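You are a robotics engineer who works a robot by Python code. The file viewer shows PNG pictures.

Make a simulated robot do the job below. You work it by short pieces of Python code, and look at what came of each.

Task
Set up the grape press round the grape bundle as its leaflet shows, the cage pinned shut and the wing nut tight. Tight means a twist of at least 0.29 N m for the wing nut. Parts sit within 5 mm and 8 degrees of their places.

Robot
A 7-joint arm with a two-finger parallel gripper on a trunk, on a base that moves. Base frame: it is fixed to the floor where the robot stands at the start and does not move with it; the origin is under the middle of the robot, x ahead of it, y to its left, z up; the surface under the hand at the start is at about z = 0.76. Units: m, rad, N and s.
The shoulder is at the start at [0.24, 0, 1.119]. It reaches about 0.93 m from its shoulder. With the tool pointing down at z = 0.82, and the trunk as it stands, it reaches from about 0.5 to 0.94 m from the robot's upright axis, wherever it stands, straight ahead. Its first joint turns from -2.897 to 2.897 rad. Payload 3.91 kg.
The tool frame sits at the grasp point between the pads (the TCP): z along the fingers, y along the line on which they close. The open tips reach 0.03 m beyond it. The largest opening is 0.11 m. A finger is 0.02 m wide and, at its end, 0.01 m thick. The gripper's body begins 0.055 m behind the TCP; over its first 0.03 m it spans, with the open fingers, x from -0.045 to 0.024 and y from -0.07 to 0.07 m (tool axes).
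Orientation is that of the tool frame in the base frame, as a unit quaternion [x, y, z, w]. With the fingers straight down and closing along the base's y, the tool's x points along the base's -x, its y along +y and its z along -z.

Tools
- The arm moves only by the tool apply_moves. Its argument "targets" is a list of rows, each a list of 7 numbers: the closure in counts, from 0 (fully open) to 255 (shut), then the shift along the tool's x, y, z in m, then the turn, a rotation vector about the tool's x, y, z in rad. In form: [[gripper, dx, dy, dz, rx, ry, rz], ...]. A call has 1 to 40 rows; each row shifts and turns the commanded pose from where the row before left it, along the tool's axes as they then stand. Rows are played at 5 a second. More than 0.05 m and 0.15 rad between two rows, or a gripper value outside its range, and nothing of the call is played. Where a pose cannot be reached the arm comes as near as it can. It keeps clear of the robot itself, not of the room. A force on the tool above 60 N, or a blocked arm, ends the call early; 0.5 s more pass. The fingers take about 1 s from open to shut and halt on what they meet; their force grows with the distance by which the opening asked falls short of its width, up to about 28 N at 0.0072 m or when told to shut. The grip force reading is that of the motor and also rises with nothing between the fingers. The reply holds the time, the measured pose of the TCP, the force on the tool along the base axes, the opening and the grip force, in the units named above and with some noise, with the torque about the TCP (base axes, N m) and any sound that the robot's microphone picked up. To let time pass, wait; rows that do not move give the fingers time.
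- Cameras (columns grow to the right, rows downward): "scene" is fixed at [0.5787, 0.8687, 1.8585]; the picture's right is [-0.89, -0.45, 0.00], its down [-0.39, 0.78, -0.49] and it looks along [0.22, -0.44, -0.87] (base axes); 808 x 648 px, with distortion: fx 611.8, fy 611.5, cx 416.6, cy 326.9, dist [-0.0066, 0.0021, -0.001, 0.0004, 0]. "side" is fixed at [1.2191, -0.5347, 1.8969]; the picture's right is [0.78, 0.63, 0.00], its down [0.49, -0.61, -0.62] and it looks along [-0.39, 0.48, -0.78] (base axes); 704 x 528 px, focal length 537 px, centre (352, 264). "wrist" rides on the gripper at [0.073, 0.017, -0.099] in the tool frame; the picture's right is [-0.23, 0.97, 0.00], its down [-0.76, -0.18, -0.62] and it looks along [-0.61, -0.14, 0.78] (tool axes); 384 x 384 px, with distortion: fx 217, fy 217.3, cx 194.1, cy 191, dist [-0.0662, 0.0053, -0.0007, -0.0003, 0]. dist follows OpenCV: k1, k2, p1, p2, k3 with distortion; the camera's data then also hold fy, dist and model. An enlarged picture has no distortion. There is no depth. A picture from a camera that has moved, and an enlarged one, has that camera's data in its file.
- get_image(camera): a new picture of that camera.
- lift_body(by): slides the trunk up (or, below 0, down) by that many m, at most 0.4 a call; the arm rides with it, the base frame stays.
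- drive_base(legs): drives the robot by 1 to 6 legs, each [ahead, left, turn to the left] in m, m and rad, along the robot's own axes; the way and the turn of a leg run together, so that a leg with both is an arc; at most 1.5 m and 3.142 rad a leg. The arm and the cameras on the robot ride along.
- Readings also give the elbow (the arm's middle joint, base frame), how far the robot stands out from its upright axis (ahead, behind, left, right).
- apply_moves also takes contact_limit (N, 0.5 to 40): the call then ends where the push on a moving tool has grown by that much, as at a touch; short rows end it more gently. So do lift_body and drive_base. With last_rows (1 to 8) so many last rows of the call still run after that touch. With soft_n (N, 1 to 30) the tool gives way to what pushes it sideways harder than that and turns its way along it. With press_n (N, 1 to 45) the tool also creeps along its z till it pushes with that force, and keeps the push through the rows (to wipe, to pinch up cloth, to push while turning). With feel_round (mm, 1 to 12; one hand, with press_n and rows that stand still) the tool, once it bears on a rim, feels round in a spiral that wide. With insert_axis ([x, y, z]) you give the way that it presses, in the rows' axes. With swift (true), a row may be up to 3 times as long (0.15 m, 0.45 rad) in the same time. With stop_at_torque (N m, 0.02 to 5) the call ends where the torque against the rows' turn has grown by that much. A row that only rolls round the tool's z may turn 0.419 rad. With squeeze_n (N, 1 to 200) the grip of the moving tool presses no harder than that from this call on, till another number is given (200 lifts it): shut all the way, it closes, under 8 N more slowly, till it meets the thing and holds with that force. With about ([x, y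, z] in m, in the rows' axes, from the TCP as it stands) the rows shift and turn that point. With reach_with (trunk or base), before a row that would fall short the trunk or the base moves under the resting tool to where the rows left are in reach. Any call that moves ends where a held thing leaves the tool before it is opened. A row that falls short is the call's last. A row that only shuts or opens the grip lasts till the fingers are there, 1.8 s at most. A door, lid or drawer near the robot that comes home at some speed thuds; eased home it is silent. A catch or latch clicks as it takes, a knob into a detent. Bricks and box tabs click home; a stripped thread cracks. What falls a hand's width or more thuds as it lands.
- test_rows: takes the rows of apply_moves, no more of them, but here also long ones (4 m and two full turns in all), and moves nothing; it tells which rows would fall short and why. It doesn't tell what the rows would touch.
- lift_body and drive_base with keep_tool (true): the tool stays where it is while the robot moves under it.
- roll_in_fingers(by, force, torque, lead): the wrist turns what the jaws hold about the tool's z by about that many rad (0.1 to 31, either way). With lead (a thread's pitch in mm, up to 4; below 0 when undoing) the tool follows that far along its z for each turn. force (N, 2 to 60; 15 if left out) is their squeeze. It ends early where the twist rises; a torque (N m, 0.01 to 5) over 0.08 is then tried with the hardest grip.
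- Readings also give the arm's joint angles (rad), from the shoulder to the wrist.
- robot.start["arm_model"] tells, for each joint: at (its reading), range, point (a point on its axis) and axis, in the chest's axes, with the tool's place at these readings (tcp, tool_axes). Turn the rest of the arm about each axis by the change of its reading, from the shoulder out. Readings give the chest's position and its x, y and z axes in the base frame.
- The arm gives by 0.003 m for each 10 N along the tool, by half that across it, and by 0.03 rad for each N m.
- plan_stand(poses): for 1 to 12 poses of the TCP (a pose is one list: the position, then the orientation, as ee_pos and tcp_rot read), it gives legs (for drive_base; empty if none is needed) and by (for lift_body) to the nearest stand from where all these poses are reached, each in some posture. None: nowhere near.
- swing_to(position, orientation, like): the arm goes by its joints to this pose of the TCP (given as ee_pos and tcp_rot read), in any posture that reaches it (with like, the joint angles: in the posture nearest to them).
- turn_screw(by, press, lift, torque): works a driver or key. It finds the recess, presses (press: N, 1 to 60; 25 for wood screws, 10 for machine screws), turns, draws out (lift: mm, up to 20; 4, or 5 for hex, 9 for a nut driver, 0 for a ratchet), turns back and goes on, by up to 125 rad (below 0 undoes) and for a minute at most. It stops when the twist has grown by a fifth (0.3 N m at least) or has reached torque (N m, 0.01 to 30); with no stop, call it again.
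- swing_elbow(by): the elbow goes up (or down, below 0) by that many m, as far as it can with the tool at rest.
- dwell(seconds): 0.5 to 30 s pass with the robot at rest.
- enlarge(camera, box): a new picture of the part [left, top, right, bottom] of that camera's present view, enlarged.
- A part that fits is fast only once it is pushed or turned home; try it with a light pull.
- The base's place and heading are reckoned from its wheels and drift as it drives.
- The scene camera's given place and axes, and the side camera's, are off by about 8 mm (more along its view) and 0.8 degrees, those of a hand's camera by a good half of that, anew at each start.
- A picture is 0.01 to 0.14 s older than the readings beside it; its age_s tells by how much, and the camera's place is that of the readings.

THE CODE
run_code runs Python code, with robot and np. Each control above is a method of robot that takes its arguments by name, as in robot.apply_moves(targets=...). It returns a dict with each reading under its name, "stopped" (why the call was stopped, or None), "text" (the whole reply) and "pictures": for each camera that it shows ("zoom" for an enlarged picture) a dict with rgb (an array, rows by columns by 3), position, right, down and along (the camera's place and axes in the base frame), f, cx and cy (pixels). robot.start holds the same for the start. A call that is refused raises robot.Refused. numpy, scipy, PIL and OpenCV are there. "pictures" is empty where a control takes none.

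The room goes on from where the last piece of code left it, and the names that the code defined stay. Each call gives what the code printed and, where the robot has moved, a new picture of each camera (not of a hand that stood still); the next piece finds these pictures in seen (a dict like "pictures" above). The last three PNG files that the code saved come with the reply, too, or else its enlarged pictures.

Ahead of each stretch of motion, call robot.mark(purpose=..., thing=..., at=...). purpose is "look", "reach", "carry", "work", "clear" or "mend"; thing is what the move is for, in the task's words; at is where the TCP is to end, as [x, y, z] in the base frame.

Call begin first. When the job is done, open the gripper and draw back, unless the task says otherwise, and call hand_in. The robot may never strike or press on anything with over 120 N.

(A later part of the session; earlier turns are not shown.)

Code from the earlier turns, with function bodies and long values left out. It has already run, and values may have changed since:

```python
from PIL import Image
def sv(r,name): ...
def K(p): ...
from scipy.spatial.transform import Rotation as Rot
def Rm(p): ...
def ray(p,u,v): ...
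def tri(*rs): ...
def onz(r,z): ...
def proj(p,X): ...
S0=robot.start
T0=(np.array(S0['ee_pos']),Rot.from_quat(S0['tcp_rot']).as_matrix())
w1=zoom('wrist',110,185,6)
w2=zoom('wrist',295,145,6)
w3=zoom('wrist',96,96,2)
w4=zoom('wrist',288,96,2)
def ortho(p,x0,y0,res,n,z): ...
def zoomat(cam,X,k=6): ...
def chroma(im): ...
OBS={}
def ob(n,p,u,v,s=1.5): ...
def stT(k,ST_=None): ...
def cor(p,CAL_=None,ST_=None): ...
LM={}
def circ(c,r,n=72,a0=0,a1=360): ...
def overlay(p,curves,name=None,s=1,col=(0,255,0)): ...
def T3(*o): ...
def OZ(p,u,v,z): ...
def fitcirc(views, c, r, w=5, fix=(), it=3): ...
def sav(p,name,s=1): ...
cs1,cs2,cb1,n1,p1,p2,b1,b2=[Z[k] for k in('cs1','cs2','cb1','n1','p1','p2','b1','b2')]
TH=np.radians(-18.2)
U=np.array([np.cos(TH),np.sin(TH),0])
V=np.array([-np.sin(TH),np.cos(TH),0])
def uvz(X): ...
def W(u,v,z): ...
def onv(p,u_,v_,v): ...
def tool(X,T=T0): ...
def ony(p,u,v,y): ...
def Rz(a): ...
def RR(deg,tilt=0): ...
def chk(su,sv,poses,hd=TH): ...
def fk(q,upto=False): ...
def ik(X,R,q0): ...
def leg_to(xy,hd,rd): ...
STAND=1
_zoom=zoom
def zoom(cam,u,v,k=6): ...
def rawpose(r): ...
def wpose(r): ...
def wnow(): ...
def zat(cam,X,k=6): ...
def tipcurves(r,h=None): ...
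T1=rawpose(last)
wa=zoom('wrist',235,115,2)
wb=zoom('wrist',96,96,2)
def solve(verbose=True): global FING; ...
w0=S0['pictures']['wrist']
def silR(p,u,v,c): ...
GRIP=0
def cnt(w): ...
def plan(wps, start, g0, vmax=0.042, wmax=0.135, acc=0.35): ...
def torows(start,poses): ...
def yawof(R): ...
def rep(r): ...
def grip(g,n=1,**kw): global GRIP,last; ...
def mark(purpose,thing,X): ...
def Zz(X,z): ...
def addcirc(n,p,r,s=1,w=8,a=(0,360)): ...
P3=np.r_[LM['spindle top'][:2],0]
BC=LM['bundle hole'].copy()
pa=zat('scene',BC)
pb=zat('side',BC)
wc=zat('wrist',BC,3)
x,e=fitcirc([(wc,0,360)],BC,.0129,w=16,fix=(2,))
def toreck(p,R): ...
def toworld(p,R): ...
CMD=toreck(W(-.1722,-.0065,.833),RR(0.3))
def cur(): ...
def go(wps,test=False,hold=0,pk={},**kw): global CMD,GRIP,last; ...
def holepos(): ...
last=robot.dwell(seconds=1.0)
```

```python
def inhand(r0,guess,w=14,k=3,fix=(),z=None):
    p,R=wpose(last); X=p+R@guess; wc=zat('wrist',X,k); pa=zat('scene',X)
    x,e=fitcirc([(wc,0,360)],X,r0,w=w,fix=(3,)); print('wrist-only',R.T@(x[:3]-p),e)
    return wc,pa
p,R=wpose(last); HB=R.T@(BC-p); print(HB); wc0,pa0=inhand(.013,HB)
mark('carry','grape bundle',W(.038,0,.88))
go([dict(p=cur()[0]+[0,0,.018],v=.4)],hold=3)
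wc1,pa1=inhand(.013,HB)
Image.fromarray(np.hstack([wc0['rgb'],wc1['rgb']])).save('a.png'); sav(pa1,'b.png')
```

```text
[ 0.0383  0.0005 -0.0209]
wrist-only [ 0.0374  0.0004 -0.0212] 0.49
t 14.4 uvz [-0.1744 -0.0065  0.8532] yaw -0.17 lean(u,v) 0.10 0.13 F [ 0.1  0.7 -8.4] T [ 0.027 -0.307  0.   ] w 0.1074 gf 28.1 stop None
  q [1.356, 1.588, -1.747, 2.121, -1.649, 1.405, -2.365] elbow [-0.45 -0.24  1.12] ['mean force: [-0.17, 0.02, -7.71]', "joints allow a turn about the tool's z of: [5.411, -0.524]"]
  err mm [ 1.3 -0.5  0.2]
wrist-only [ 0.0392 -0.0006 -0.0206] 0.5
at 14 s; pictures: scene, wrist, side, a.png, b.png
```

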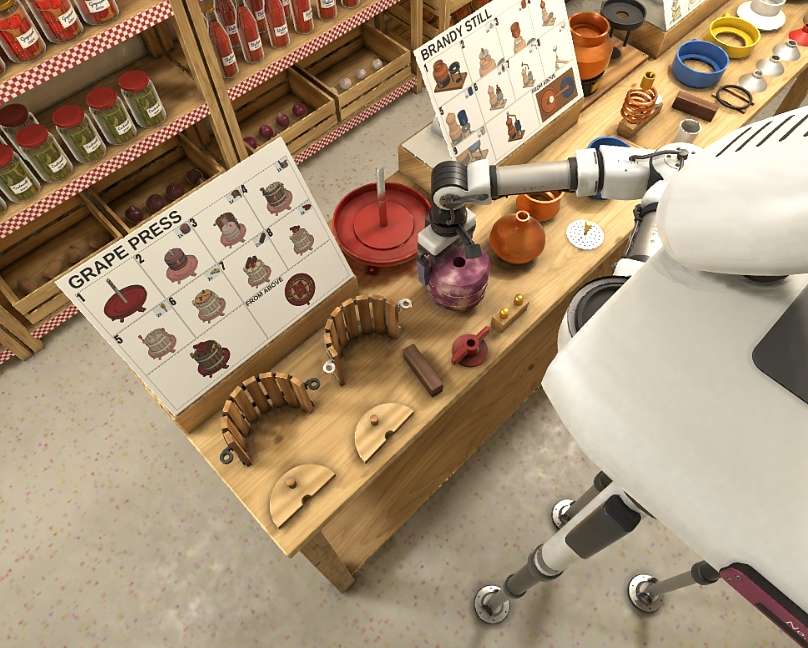

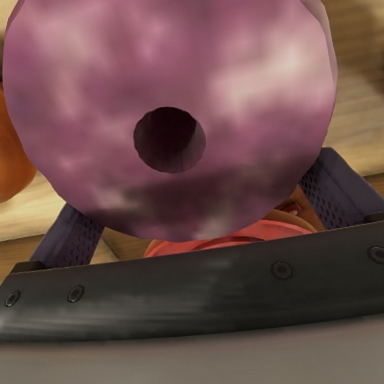

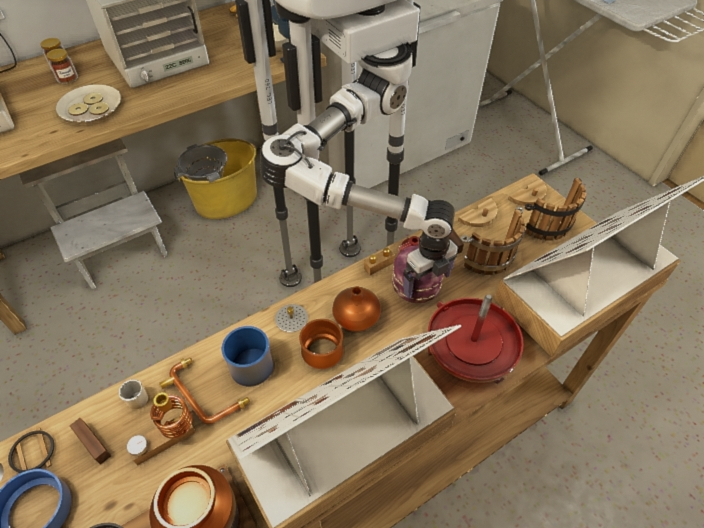

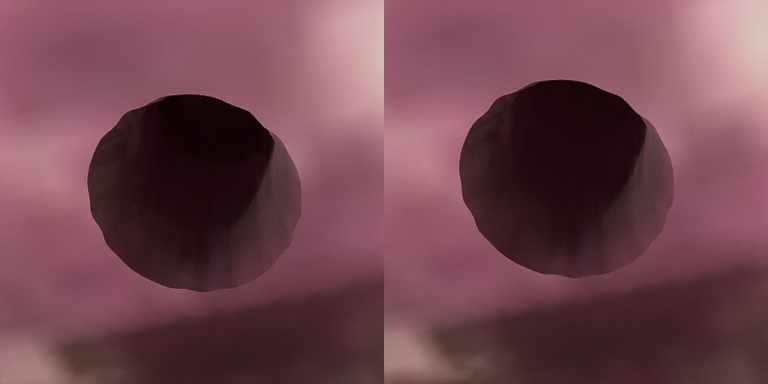

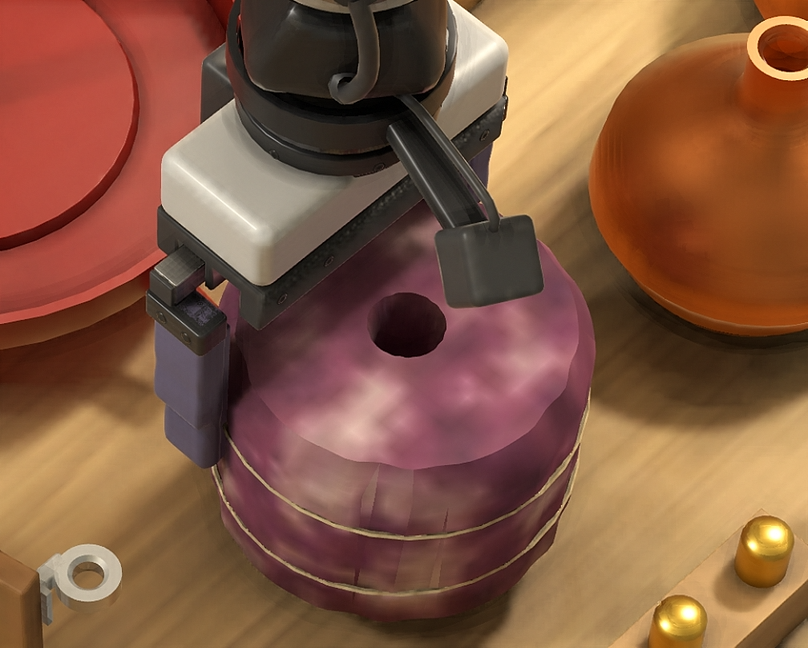

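```python
def rawuv(p,r0,X,w=16):
    x,e=fitcirc([(p,0,360)],X,r0,w=w,fix=(2,)); u,v=proj(cor(p),x[:3])[0]; return np.array([(u-p['cx'])/p['f'],(v-p['cy'])/p['f']])*217,x[3]
p,R=wpose(last)
print(rawuv(wc0,.013,BC),rawuv(wc1,.013,p+R@HB))
for pic,r in((w0,S0),(wc1,last),(wnow(),last),(last['pictures']['wrist'],last)):
    p_,R_,_=rawpose(r); print(R_.T@(pic['position']-p_),(R_.T@Rm(pic)).T.ravel(),pic['age_s'])
```

```text
(array([-24.4622, -47.7762]), np.float64(0.013053329589369996)) (array([-24.4805, -47.7133]), np.float64(0.01294039496590999))
Traceback (most recent call last):
  File "code31", line 5, in <module>
    for pic,r in((w0,S0),(wc1,last),(wnow(),last),(last['pictures']['wrist'],last)):
                                                   ~~~~~~~~~~~~~~~~^^^^^^^^^
KeyError: 'wrist'
at 14 s; pictures: none, as the robot has not moved
```

```python
for pic,r in((w0,S0),(wc1,last),(wnow(),last),(wnow(),last)):
    p_,R_,_=rawpose(r); print(R_.T@(pic['position']-p_),(R_.T@Rm(pic)).T.ravel(),pic['age_s'])
zb=.9785+.012+(.835-.762)   # TCP height with the bundle's foot 12 mm over the spindle top
p0=cur()[0]; tgt=Zz(P3+0.0372*U,zb)
wps=[dict(p=Zz(p0,.93),v=.7,r=.04),dict(p=W(-.10,0,zb+.012),v=.7,r=.06),dict(p=W(0,0,zb+.008),v=.7,r=.03),dict(p=tgt,R=RR(0),v=.5)]
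go(wps,test=True)
go(wps,pk=dict(acc=.2),hold=1)
```

```text
[ 0.0718  0.0175 -0.0997] [-0.228   0.9737  0.     -0.7602 -0.1781 -0.6248 -0.6082 -0.1425  0.7808] 0.106
[ 0.0744  0.0172 -0.0985] [-0.2289  0.9734  0.0007 -0.7593 -0.1781 -0.626  -0.6092 -0.1439  0.7799] 0.108
[ 0.0744  0.0172 -0.0985] [-0.2289  0.9734  0.0007 -0.7593 -0.1781 -0.626  -0.6092 -0.1439  0.7799] 0.108
[ 0.0744  0.0172 -0.0985] [-0.2289  0.9734  0.0007 -0.7593 -0.1781 -0.626  -0.6092 -0.1439  0.7799] 0.108
15 every row is in reach
t 18.5 uvz [ 0.0384 -0.0015  1.0642] yaw -0.17 lean(u,v) 0.10 0.13 F [-0.3 -0.2 -7.5] T [-0.017 -0.3   -0.02 ] w 0.1075 gf 28.3 stop None
  q [0.819, 1.822, -1.508, 1.21, -1.356, 1.71, -2.719] elbow [-0.3  -0.12  1.21] ["joints allow a turn about the tool's z of: [5.76, -0.175]"]
  err mm [ 1.2 -1.5  0.7]
at 19 s; pictures: scene, wrist, side
```

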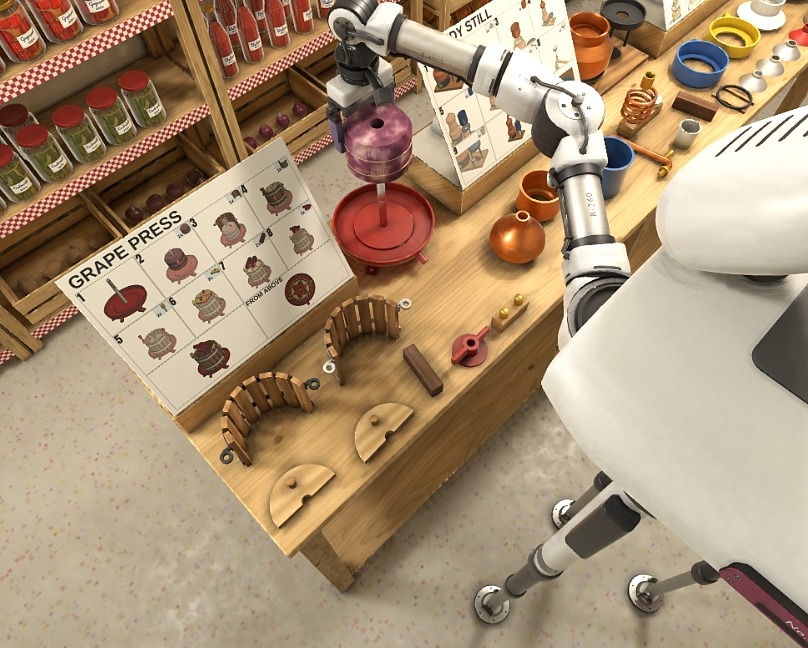

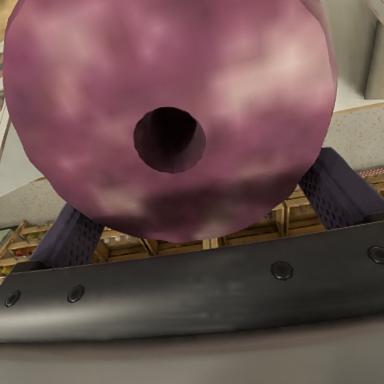

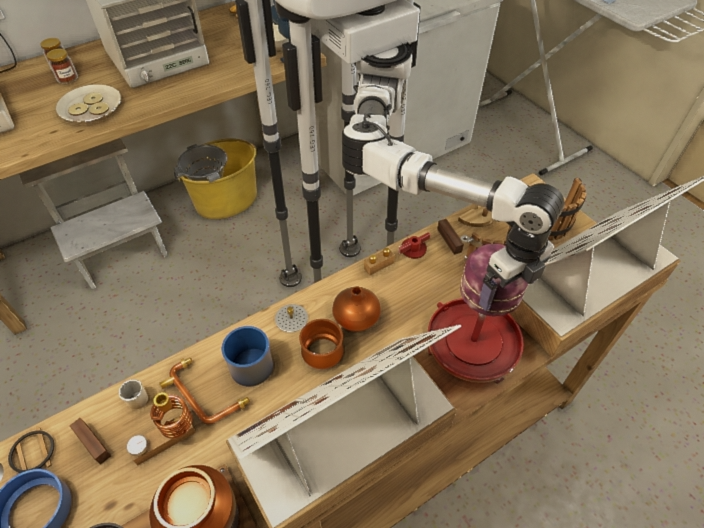

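```python
EXP=np.array([.073,.017,-.099]); EXR=np.array([[-.228,.9737,0],[-.7602,-.1781,-.6248],[-.6082,-.1425,.7808]]).T
def fixw(p,T):
    R=T[1]@EXR; p.update(position=T[0]+T[1]@EXP,right=R[:,0],down=R[:,1],along=R[:,2]); return p
def zoom(cam,u,v,k=6):
    p=_zoom(cam,u,v,k); p['stand']=STAND
    return fixw(p,rawpose(last)) if cam=='wrist' else p
def wnow():
    p=robot.get_image(camera='wrist')['pictures']['wrist']; p['cam']='wrist'; p['stand']=STAND; return fixw(p,rawpose(last))
for p in (w0,w1,w2,w3,w4): fixw(p,T0)
for p in (wa,wb): fixw(p,T1)
o=OBS['bundle hole'][-1]; OBS['bundle hole'][-1]=(o[0],o[1],o[2],7)
T2=rawpose(last); p,R=wpose(last); X=p+R@HB
pa=zat('scene',X-[0,0,.03]); pb=zat('side',X-[0,0,.03])
x,e=fitcirc([(pa,0,360)],X,.0129,w=9,fix=(2,)); print(uvz(X),uvz(x[:3]),x[3],e)
cv_=[circ(Zz(P3,X[2]),.0129),circ(Zz(P3,X[2]-.031),.0632),circ(Zz(P3,X[2]-.062),.0632)]+tipcurves(last)
overlay(pa,cv_,'a.png');overlay(pb,cv_,'b.png')
```

```text
[-0.    -0.001  1.085] [-0.0004 -0.0006  1.085 ] 0.012847618473357173 0.26
at 19 s; pictures: a.png, b.png
```

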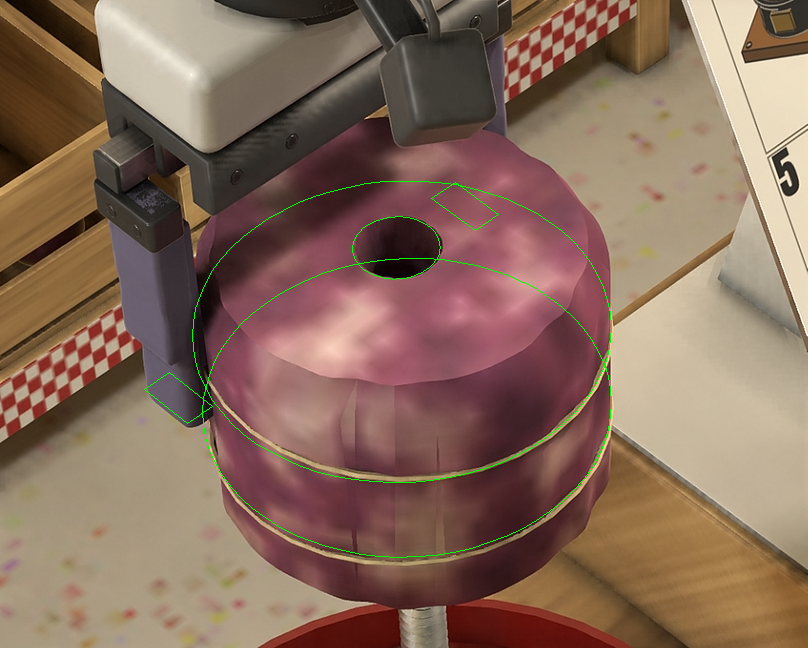

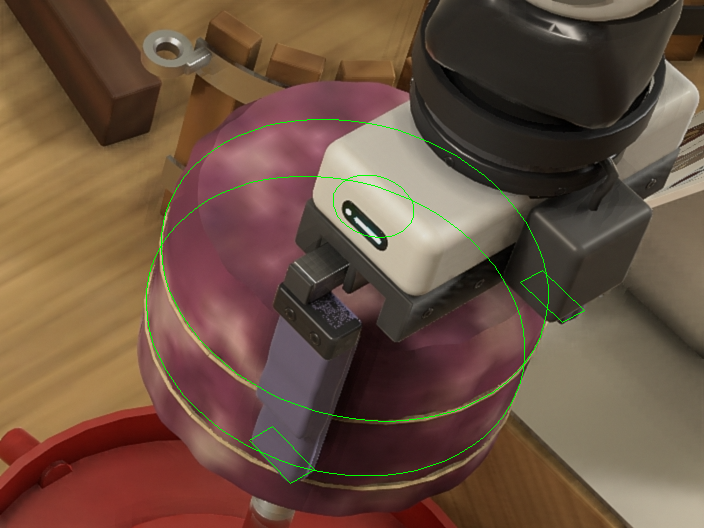

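```python
t0=cur()[0]+0.0008*V
r=go([dict(p=Zz(t0,1.035))],contact_limit=5)
if not r['stopped']:
    r=go([dict(p=Zz(t0,.91),v=.5)])
    if not r['stopped'] and r['wrist_force'][2]<-4:
        r=go([dict(p=Zz(t0,.877))],contact_limit=6)
pa=zat('scene',W(0,0,.93)); sav(pa,'a.png')
```

```text
t 20.1 uvz [0.0358 0.0001 1.0359] yaw -0.17 lean(u,v) 0.10 0.13 F [ 0.   0.5 -7.4] T [ 0.018 -0.342 -0.01 ] w 0.1075 gf 28.1 stop None
  q [0.833, 1.785, -1.531, 1.251, -1.379, 1.672, -2.7] elbow [-0.3  -0.13  1.2 ] ["joints allow a turn about the tool's z of: [5.76, -0.175]"]
  err mm [-1.4 -0.7  0.9]
t 22.1 uvz [ 0.037  -0.0001  0.91  ] yaw -0.17 lean(u,v) 0.10 0.13 F [-0.4  0.5 -9.3] T [ 0.04  -0.282 -0.03 ] w 0.1075 gf 28.3 stop None
  q [0.846, 1.627, -1.649, 1.314, -1.497, 1.504, -2.67] elbow [-0.3  -0.14  1.14] ["joints allow a turn about the tool's z of: [5.76, -0.175]"]
  err mm [-0.2 -0.9 -0. ]
t 23.7 uvz [0.0362 0.0024 0.8802] yaw -0.28 lean(u,v) -0.02 0.11 F [ 1.2  0.6 -3. ] T [-0.148  0.035  0.04 ] w 0.1075 gf 28.3 stop None
  q [0.841, 1.587, -1.681, 1.309, -1.527, 1.468, -2.669] elbow [-0.3  -0.14  1.12] ["joints allow a turn about the tool's z of: [5.585, -0.175]"]
  err mm [-1.   1.6  3.2]
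at 24 s; pictures: scene, wrist, side, a.png
```

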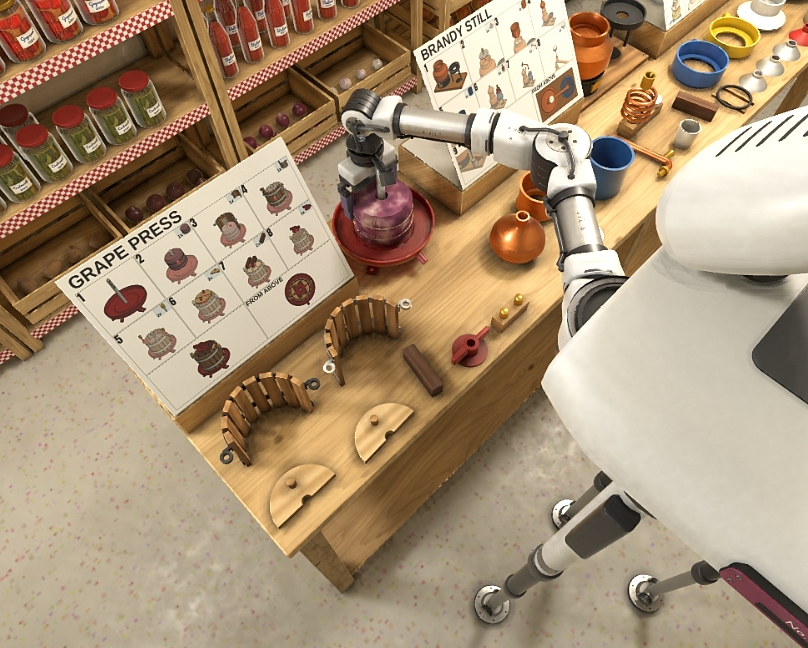

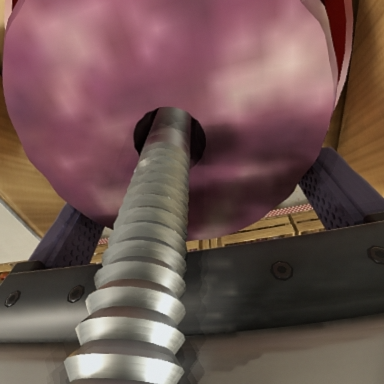

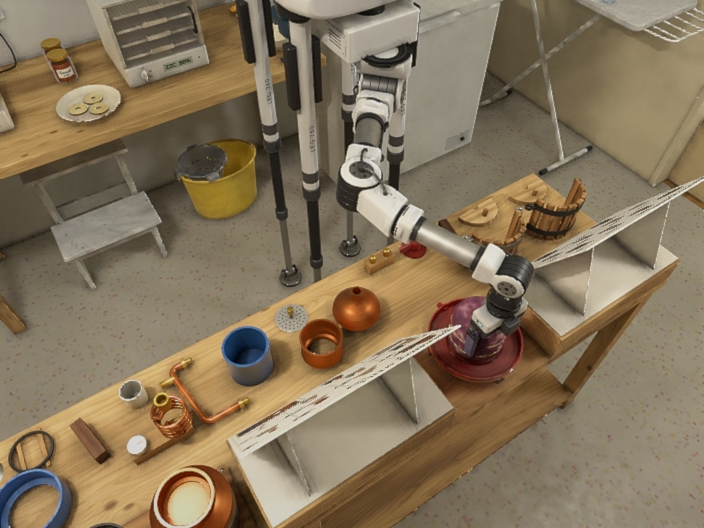

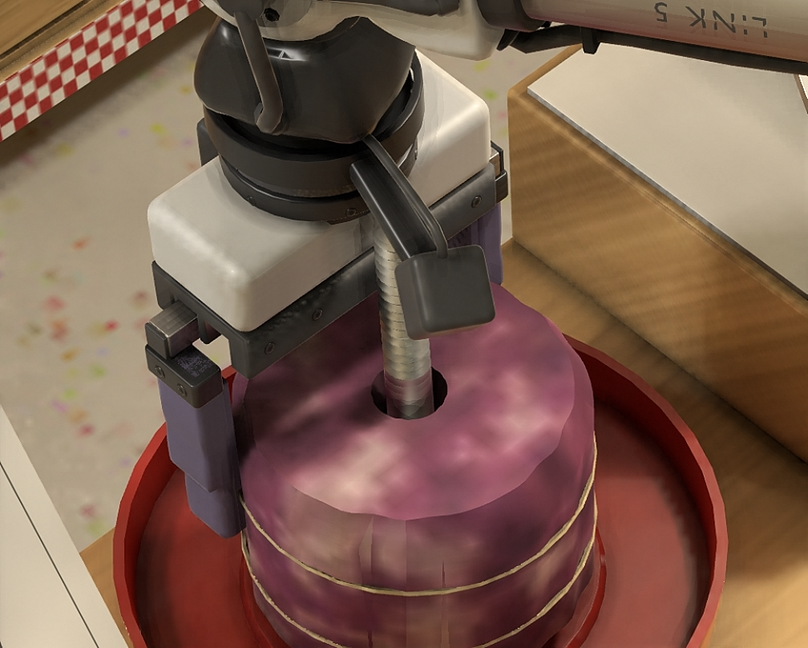

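```python
x,e=fitcirc([(pa,20,230)],Zz(P3,.9003),.0129,w=7,fix=(2,3)); print(uvz(x[:3]),e)
overlay(pa,[circ(Zz(P3,.9003),.0129),circ(x[:3],.0129)],'a.png')
def cage_model(c,yaw,z0,ri=.068,ro=.079,H=.128,wd=.0225):
    out=[]
    for i in range(8):
        a=np.radians(yaw+(i-3.5)*22.5)+TH; e=np.array([np.cos(a),np.sin(a),0]); t=np.array([-e[1],e[0],0])
        out.append(np.array([Zz(c,z0+H)+e*r+t*s*wd/2 for r,s in((ri,1),(ro,1),(ro,-1),(ri,-1),(ri,1))]))
        out.append(np.array([Zz(c,z0)+e*ri+t*s*wd/2 for s in(1,-1)]))
    return out
print('table z',T3((n1,164,346),(cs2,158,324)))
eB1=fitcirc([(cb1,0,360),(cs2,0,360)],T3((cs1,113,590),(cs2,557,50))[0],.0095,w=3); print(eB1)
eB2=fitcirc([(cb1,0,360)],OZ(cb1,201,554,eB1[0][2]),.0095,w=3,fix=(2,)); print(eB2)
eS1=LM['eyeS1'];eS2=LM['eyeS2']
def frame2(a,b): c=(a[:3]+b[:3])/2; d=b[:3]-a[:3]; return c,np.degrees(np.arctan2(-d@U,d@V)),np.linalg.norm(d[:2])/2
DK=frame2(OZ(cb1,639.5,185,.869),OZ(cb1,201,554,.869)); SV=frame2(eS1,eS2); print(uvz(DK[0]),DK[1:],uvz(SV[0]),SV[1:])
overlay(cb1,cage_model(DK[0],DK[1],.7615),'b.png'); overlay(cs1,cage_model(SV[0],SV[1],.7615),'c.png')
```

```text
[-0.002   0.0015  0.9003] 0.22
table z (array([0.8579, 0.3963, 0.7626]), [0.0002, 0.0002])
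(array([0.9465, 0.5592, 0.8704, 0.0106]), 0.42)
(array([1.004 , 0.7383, 0.8704, 0.0105]), 0.21)
[-0.2127  0.4539  0.869 ] (np.float64(0.38066328956490775), np.float64(0.09440869917883703)) [-0.2118  0.2293  0.8786] (np.float64(0.16976604132311193), np.float64(0.09423605980355519))
at 24 s; pictures: a.png, b.png, c.png
```

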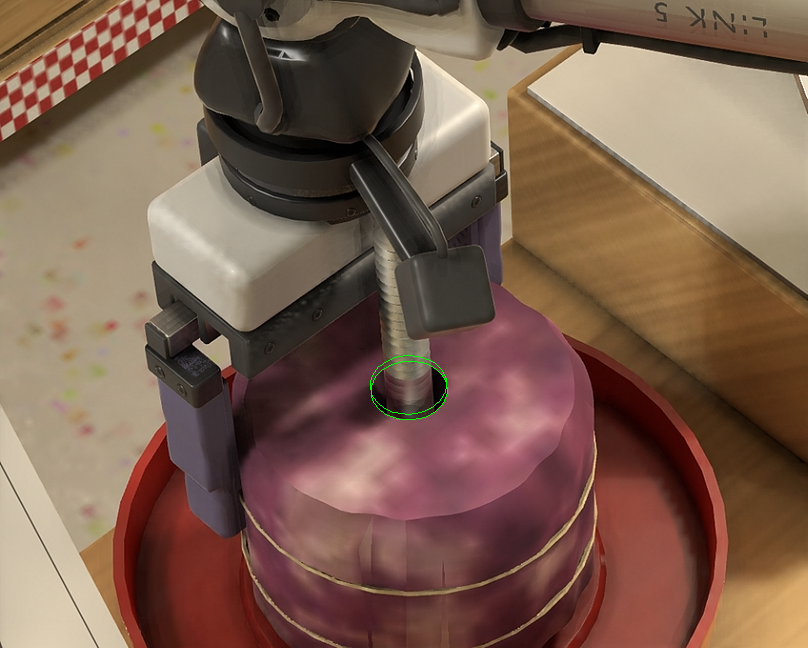

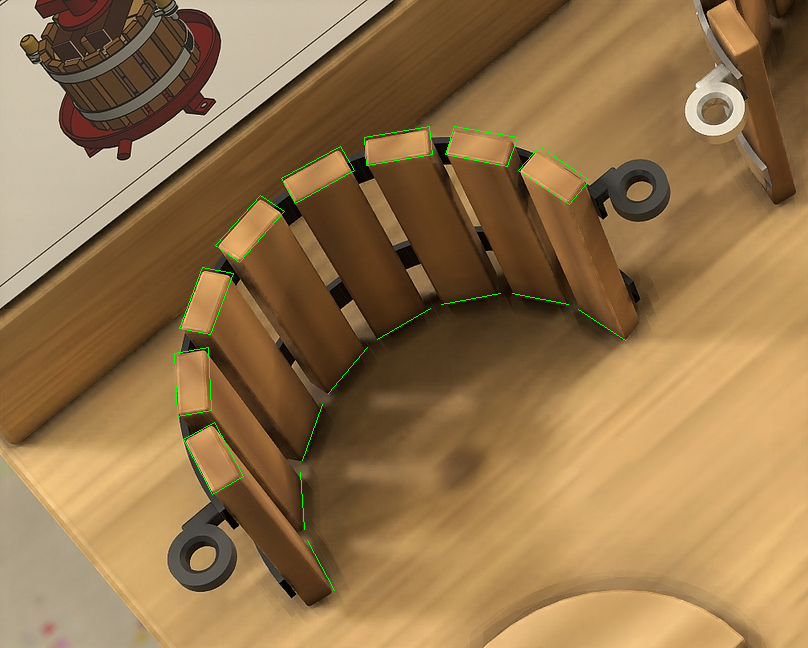

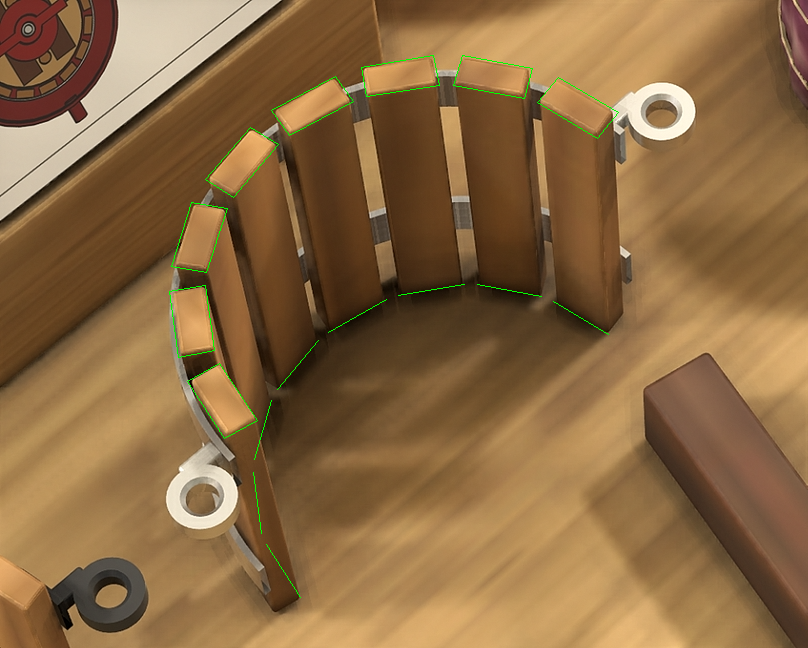

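```python
go([dict(p=cur()[0]+0.0016*U-0.0016*V+[0,0,.001])])
pa=zat('scene',W(0,0,.93)); x,e=fitcirc([(pa,20,230)],Zz(P3,.9003),.0129,w=7,fix=(2,3)); print(uvz(x[:3]),e)
mark('clear','grape bundle',W(.042,0,1.0))
grip(0)
def rdir(deg): a=np.radians(deg); return np.cos(a)*U+np.sin(a)*V
GD=Zz(DK[0]+.0742*rdir(DK[1]),.8955)
p0=cur()[0]
wps=[dict(p=p0+0.006*U+[0,0,.006],r=.004,v=.4),dict(p=W(.043,0,1.0),r=.04),dict(p=W(-.16,.08,1.04),R=RR(-25),r=.1),dict(p=Zz(GD,.99),R=RR(-90+DK[1]),g=cnt(.04),r=.06),dict(p=GD,v=.6)]
go(wps,test=True)
mark('reach','dark cage half',GD)
go(wps)
wc=wnow(); overlay(wc,cage_model(DK[0],DK[1],.7615)+tipcurves(last),'a.png',2)
```

```text
t 24.2 uvz [0.0372 0.0002 0.8803] yaw -0.28 lean(u,v) -0.02 0.11 F [-1.4  0.8 -4.3] T [ 0.046 -0.237 -0.04 ] w 0.1075 gf 27.7 stop None
  q [0.841, 1.587, -1.681, 1.302, -1.525, 1.468, -2.674] elbow [-0.3  -0.14  1.12] ["joints allow a turn about the tool's z of: [5.585, -0.175]"]
  err mm [-1.6  1.   2.3]
[-0.0016  0.0005  0.9003] 0.28
t 26.3 uvz [ 0.0377 -0.0012  0.8801] yaw -0.28 lean(u,v) -0.02 0.11 F [-0.1 -0.7  0.3] T [ 0.016 -0.016  0.02 ] w 0.1099 gf 0.1 stop None
  q [0.838, 1.585, -1.681, 1.295, -1.525, 1.466, -2.677] elbow [-0.3  -0.13  1.12] ['mean force: [0.28, -0.05, -0.94]', "joints allow a turn about the tool's z of: [5.934, -0.175]"]
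22 every row is in reach
t 31.4 uvz [-0.1363  0.4535  0.8956] yaw -90.05 lean(u,v) 0.29 0.21 F [ 0.6  0.8 -0.4] T [-0.025  0.013  0.   ] w 0.0404 gf 0.0 stop None
  q [0.126, 1.744, -1.785, 1.625, -1.412, 1.347, -0.105] elbow [-0.21  0.1   1.17] ["joints allow a turn about the tool's z of: [3.316, -2.793]"]
  err mm [ 2.2 -1.   0.1]
at 31 s; pictures: scene, wrist, side, a.png
```

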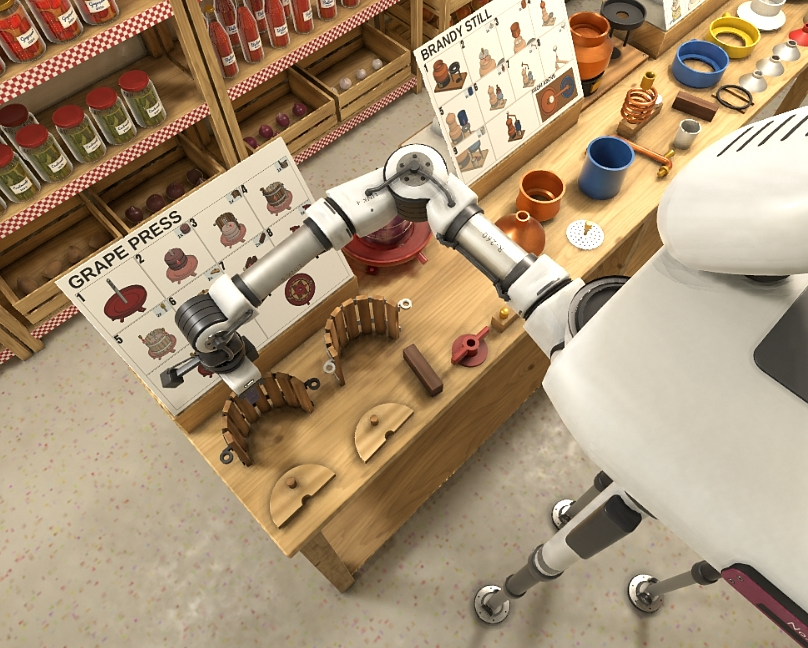

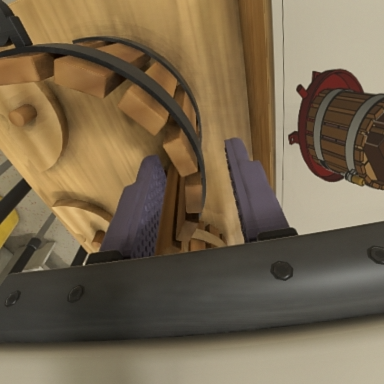

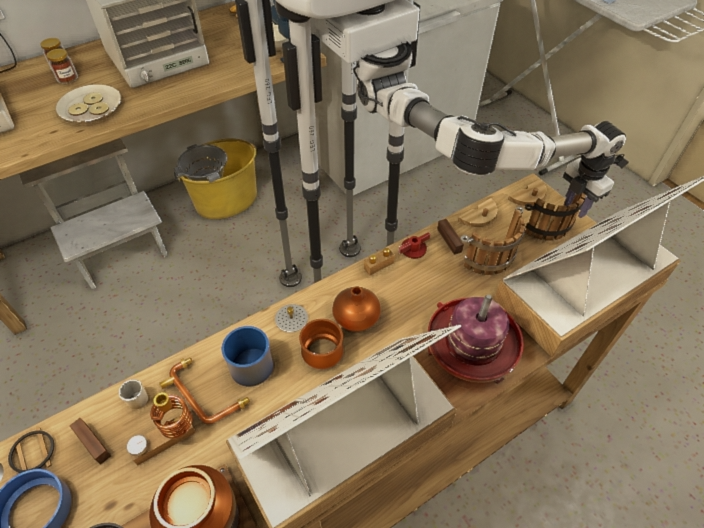

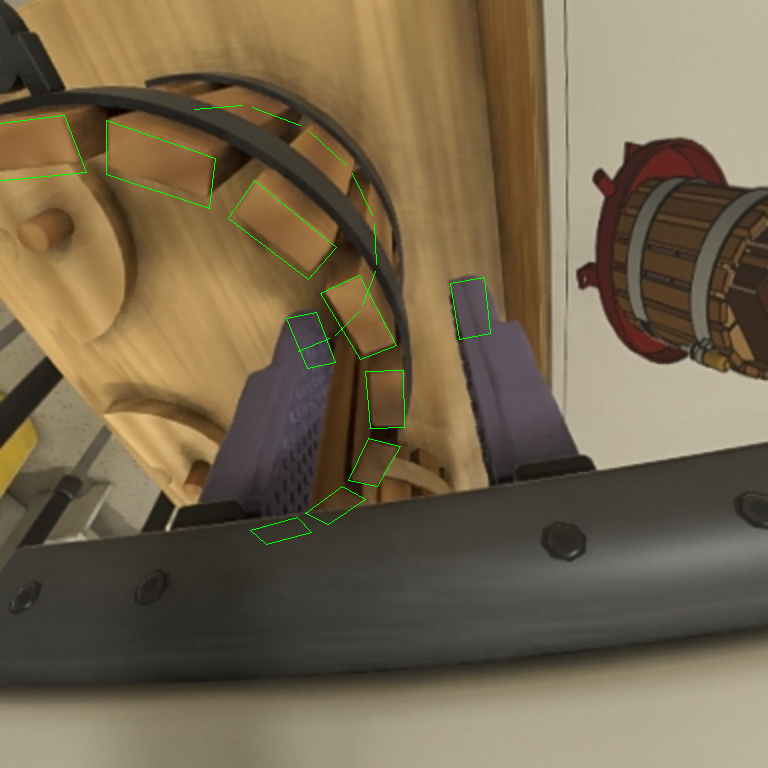

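```python
grip(255)
pa=zat('scene',DK[0],5); pb=zat('side',DK[0])
EZD=.8695
def eyes(pa,g1_,g2_,w=9,r=.0105):
    a=fitcirc([(pa,0,360)],g1_,r,w=w,fix=(2,3)); b=fitcirc([(pa,0,360)],g2_,r,w=w,fix=(2,3)); print(a[1],b[1]); return a[0][:3],b[0][:3]
a,b=eyes(pa,Zz(DK[0]+.002*U-.0944*rdir(90+DK[1]),EZD),Zz(DK[0]+.002*U+.0944*rdir(90+DK[1]),EZD))
F=frame2(a,b); print(uvz(F[0]),F[1:])
p,R=wpose(last); print('centre in tool',R.T@(F[0]-p),'yaw rel',F[1]-yawof(R))
overlay(pa,[circ(a,.0105),circ(b,.0105)]+cage_model(F[0],F[1],.7615),'a.png')
```

```text
t 32.2 uvz [-0.1362  0.4536  0.8957] yaw -89.96 lean(u,v) 0.12 -0.23 F [-0.5  0.6 -0.1] T [0.003 0.022 0.03 ] w 0.0146 gf 28.7 stop None
  q [0.12, 1.744, -1.785, 1.616, -1.405, 1.354, -0.108] elbow [-0.21  0.1   1.17] ['mean force: [0.02, 0.34, 0.07]', "joints allow a turn about the tool's z of: [3.316, -2.793]"]
0.26 0.21
[-0.2127  0.4534  0.8695] (np.float64(1.0825733340692631), np.float64(0.09419515117400572))
centre in tool [-0.     -0.0765  0.026 ] yaw rel 91.04056462998291
at 32 s; pictures: scene, wrist, side, a.png
```

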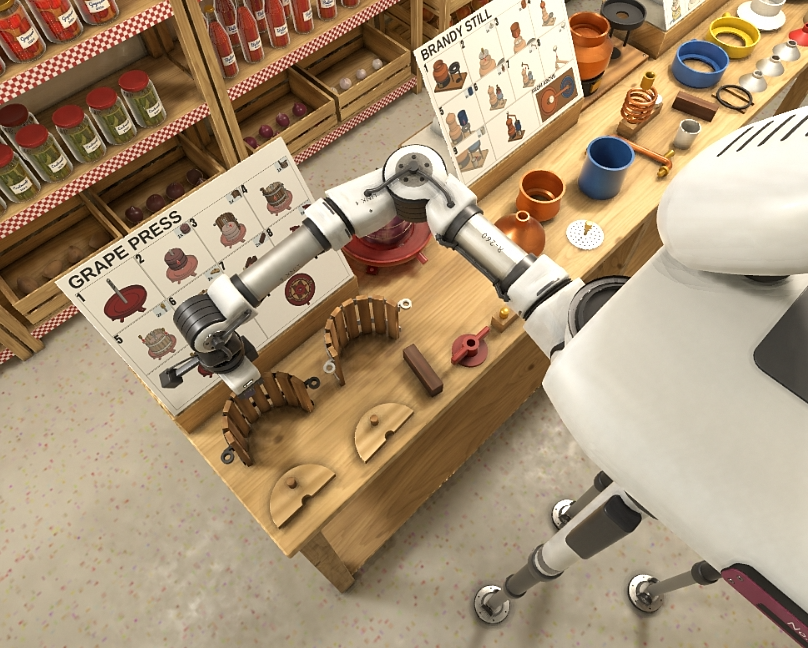

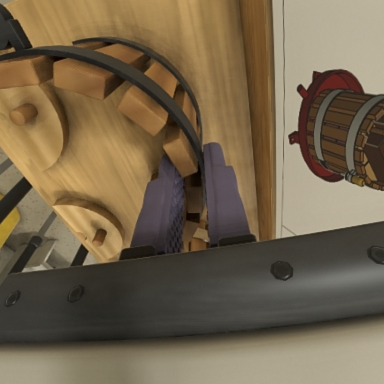

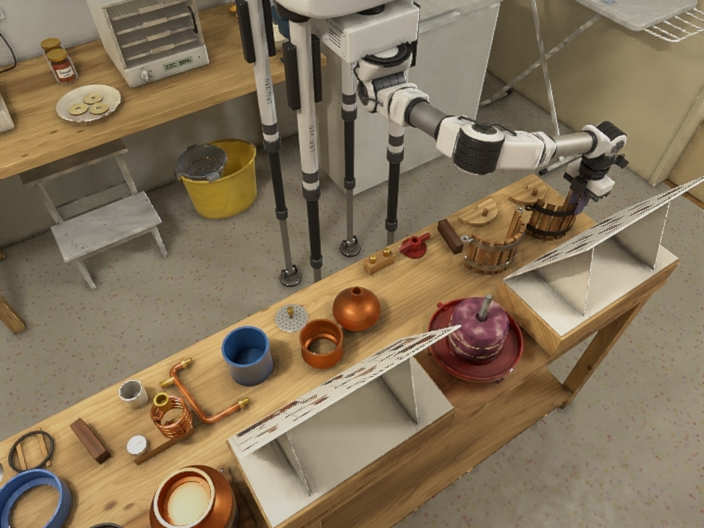

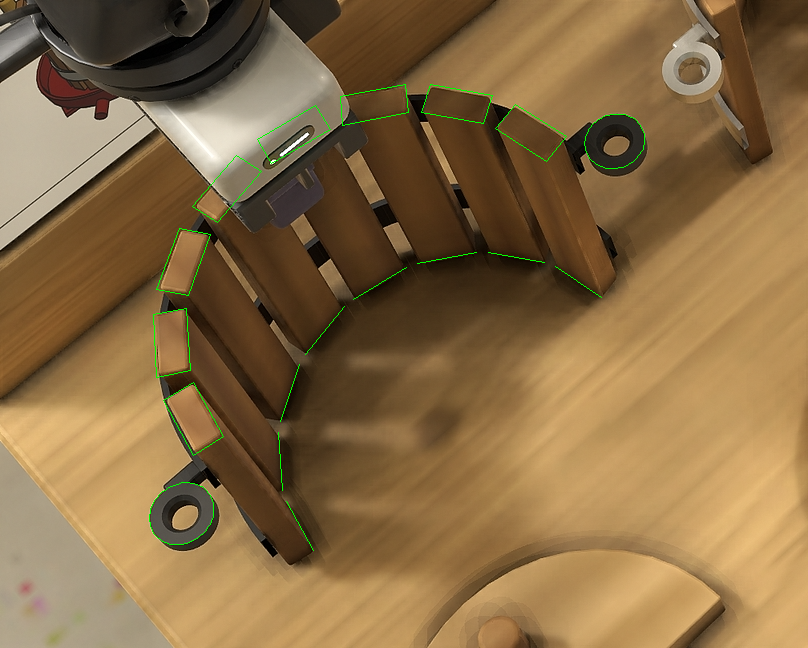

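```python
p,R=wpose(last); HC=R.T@(F[0]-p); HY=F[1]-yawof(R); wD0=wnow()
p0=cur()[0]
wps=[dict(p=Zz(p0,1.07),r=.05),dict(p=W(-.15,.02,1.128),R=RR(-HY),r=.09),dict(p=W(.045,0,1.128),r=.025),dict(p=W(.0775,0,1.045),v=.6)]
go(wps,test=True)
mark('carry','dark cage half',W(.0765,0,.935))
go(wps,pk=dict(acc=.25),hold=1)
p,R=wpose(last); C=p+R@HC
pa=zat('scene',C-[0,0,.03],4.5); pb=zat('side',C-[0,0,.03],4.5)
def cagecv(C,yaw,ez): return [circ(C+s*.0943*rdir(90+yaw),.0105) for s in(-1,1)]+cage_model(C,yaw,C[2]-ez)
print(uvz(C)); overlay(pa,cagecv(C,yawof(R)+HY,.108),'a.png'); overlay(pb,cagecv(C,yawof(R)+HY,.108),'b.png')
```

```text
24 every row is in reach
t 37.6 uvz [ 0.0798 -0.0002  1.0462] yaw -91.36 lean(u,v) 0.23 0.12 F [-0.2  0.2 -3.4] T [ 0.015 -0.079  0.   ] w 0.0146 gf 28.3 stop None
  q [0.684, 1.754, -1.491, 0.984, -1.459, 1.733, -1.225] elbow [-0.27 -0.09  1.19] ["joints allow a turn about the tool's z of: [4.189, -1.745]"]
  err mm [ 2.3 -0.2  1.2]
[0.0034 0.0016 1.0199]
at 38 s; pictures: scene, wrist, side, a.png, b.png
```

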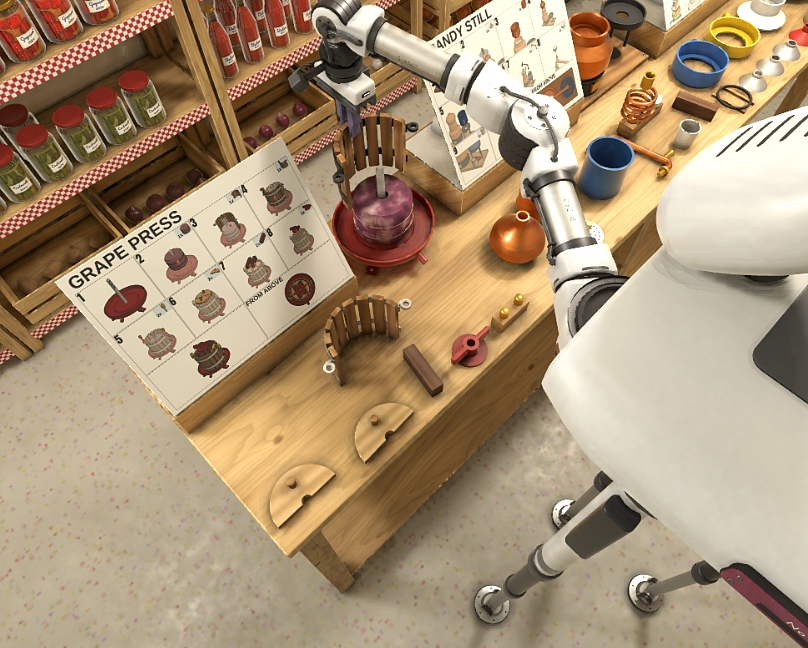

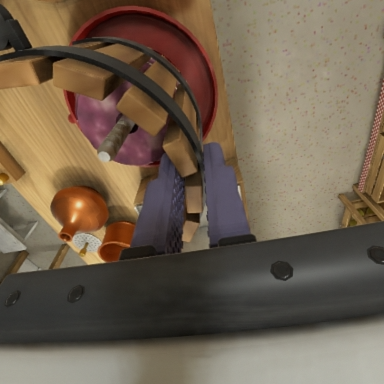

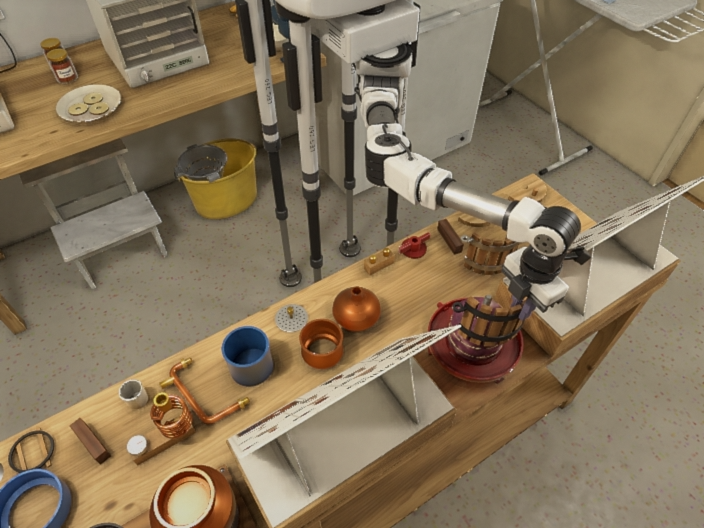

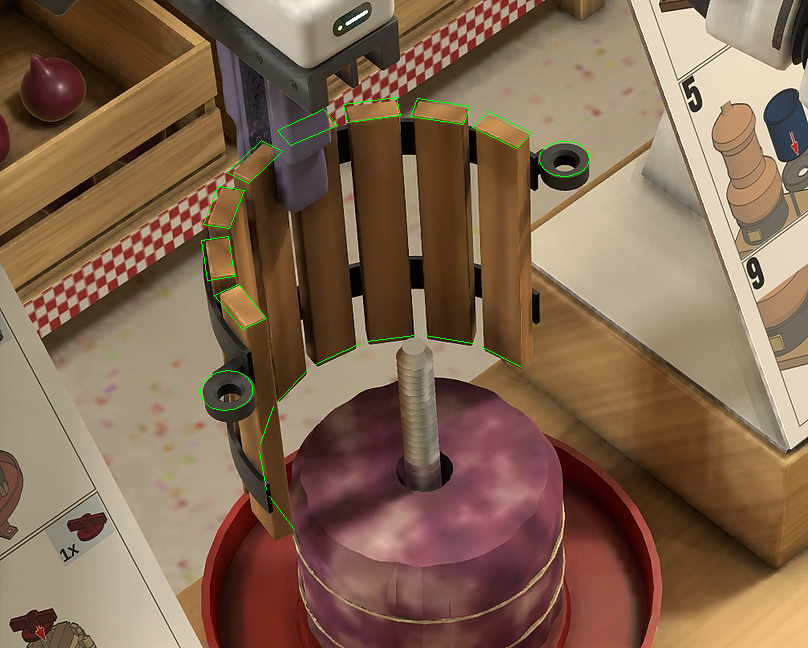

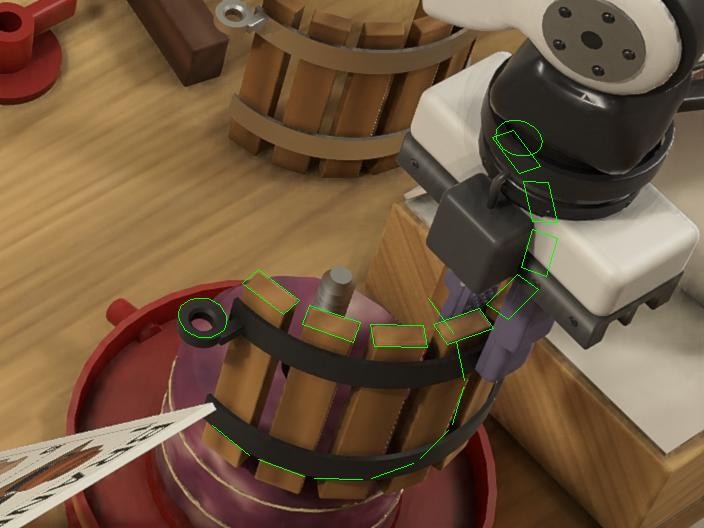

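```python
def sync(a=1.0):
    global CMD
    p,R,_=rawpose(last)
    if CMD is None: CMD=(p,R); return
    CMD=(CMD[0]+a*(p-CMD[0]),Rot.from_rotvec(a*Rot.from_matrix(R@CMD[1].T).as_rotvec()).as_matrix()@CMD[1])
sync(.8)
Rp=RR(-HY); tp=Zz(P3,0)-Zz(Rp@HC,0); print(uvz(tp))
r=go([dict(p=Zz(tp+.001*U,1.02),R=Rp,r=.01,v=.5),dict(p=Zz(tp+.0005*U,.95),v=.6)])
if not r['stopped'] and r['wrist_force'][2]<-2:
    r=go([dict(p=Zz(tp,.931))],contact_limit=4)
p,R=wpose(last); C=p+R@HC
pa=zat('scene',C-[0,0,.04],5); pb=zat('side',C-[0,0,.04],5)
a,b=eyes(pa,C-.0943*V,C+.0943*V,w=5); F=frame2(a,b); print(uvz(C),uvz(F[0]),F[1:])
overlay(pa,cagecv(Zz(P3,C[2]),0,.108),'a.png'); overlay(pb,cagecv(Zz(P3,C[2]),0,.108),'b.png')
```

```text
[ 0.0765 -0.0014  0.    ]
t 39.3 uvz [ 0.074  -0.0031  0.9506] yaw -90.78 lean(u,v) 0.02 -0.16 F [-0.3 -0.8 -2.7] T [ 0.009 -0.06   0.01 ] w 0.0146 gf 28.2 stop None
  q [0.728, 1.63, -1.564, 1.086, -1.525, 1.606, -1.194] elbow [-0.28 -0.11  1.14] ["joints allow a turn about the tool's z of: [4.189, -1.745]"]
  err mm [-3.  -1.7  0.6]
t 40.8 uvz [ 0.0754 -0.0018  0.9369] yaw -90.94 lean(u,v) 0.18 -0.14 F [ 0.6  0.8 -2.1] T [ 0.072 -0.155 -0.01 ] w 0.0146 gf 28.2 stop stopped in row 3: the force on the tool changed by as much as was asked; the commanded pose now lies on the row's line, as far along as the tool got
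  q [0.733, 1.614, -1.574, 1.098, -1.534, 1.587, -1.187] elbow [-0.28 -0.11  1.13] ["joints allow a turn about the tool's z of: [4.189, -1.745]", "stopped in row 3: the force on the tool changed by as much as was asked; the commanded pose now lies on the row's line, as far along as the tool got"]
  err mm [-1.2 -0.4  5.9]
0.2 0.22
[-0.0011 -0.0006  0.9106] [-0.002  -0.0006  0.9106] (np.float64(0.17099820285591302), np.float64(0.0939643954998222))
at 41 s; pictures: scene, wrist, side, a.png, b.png
```

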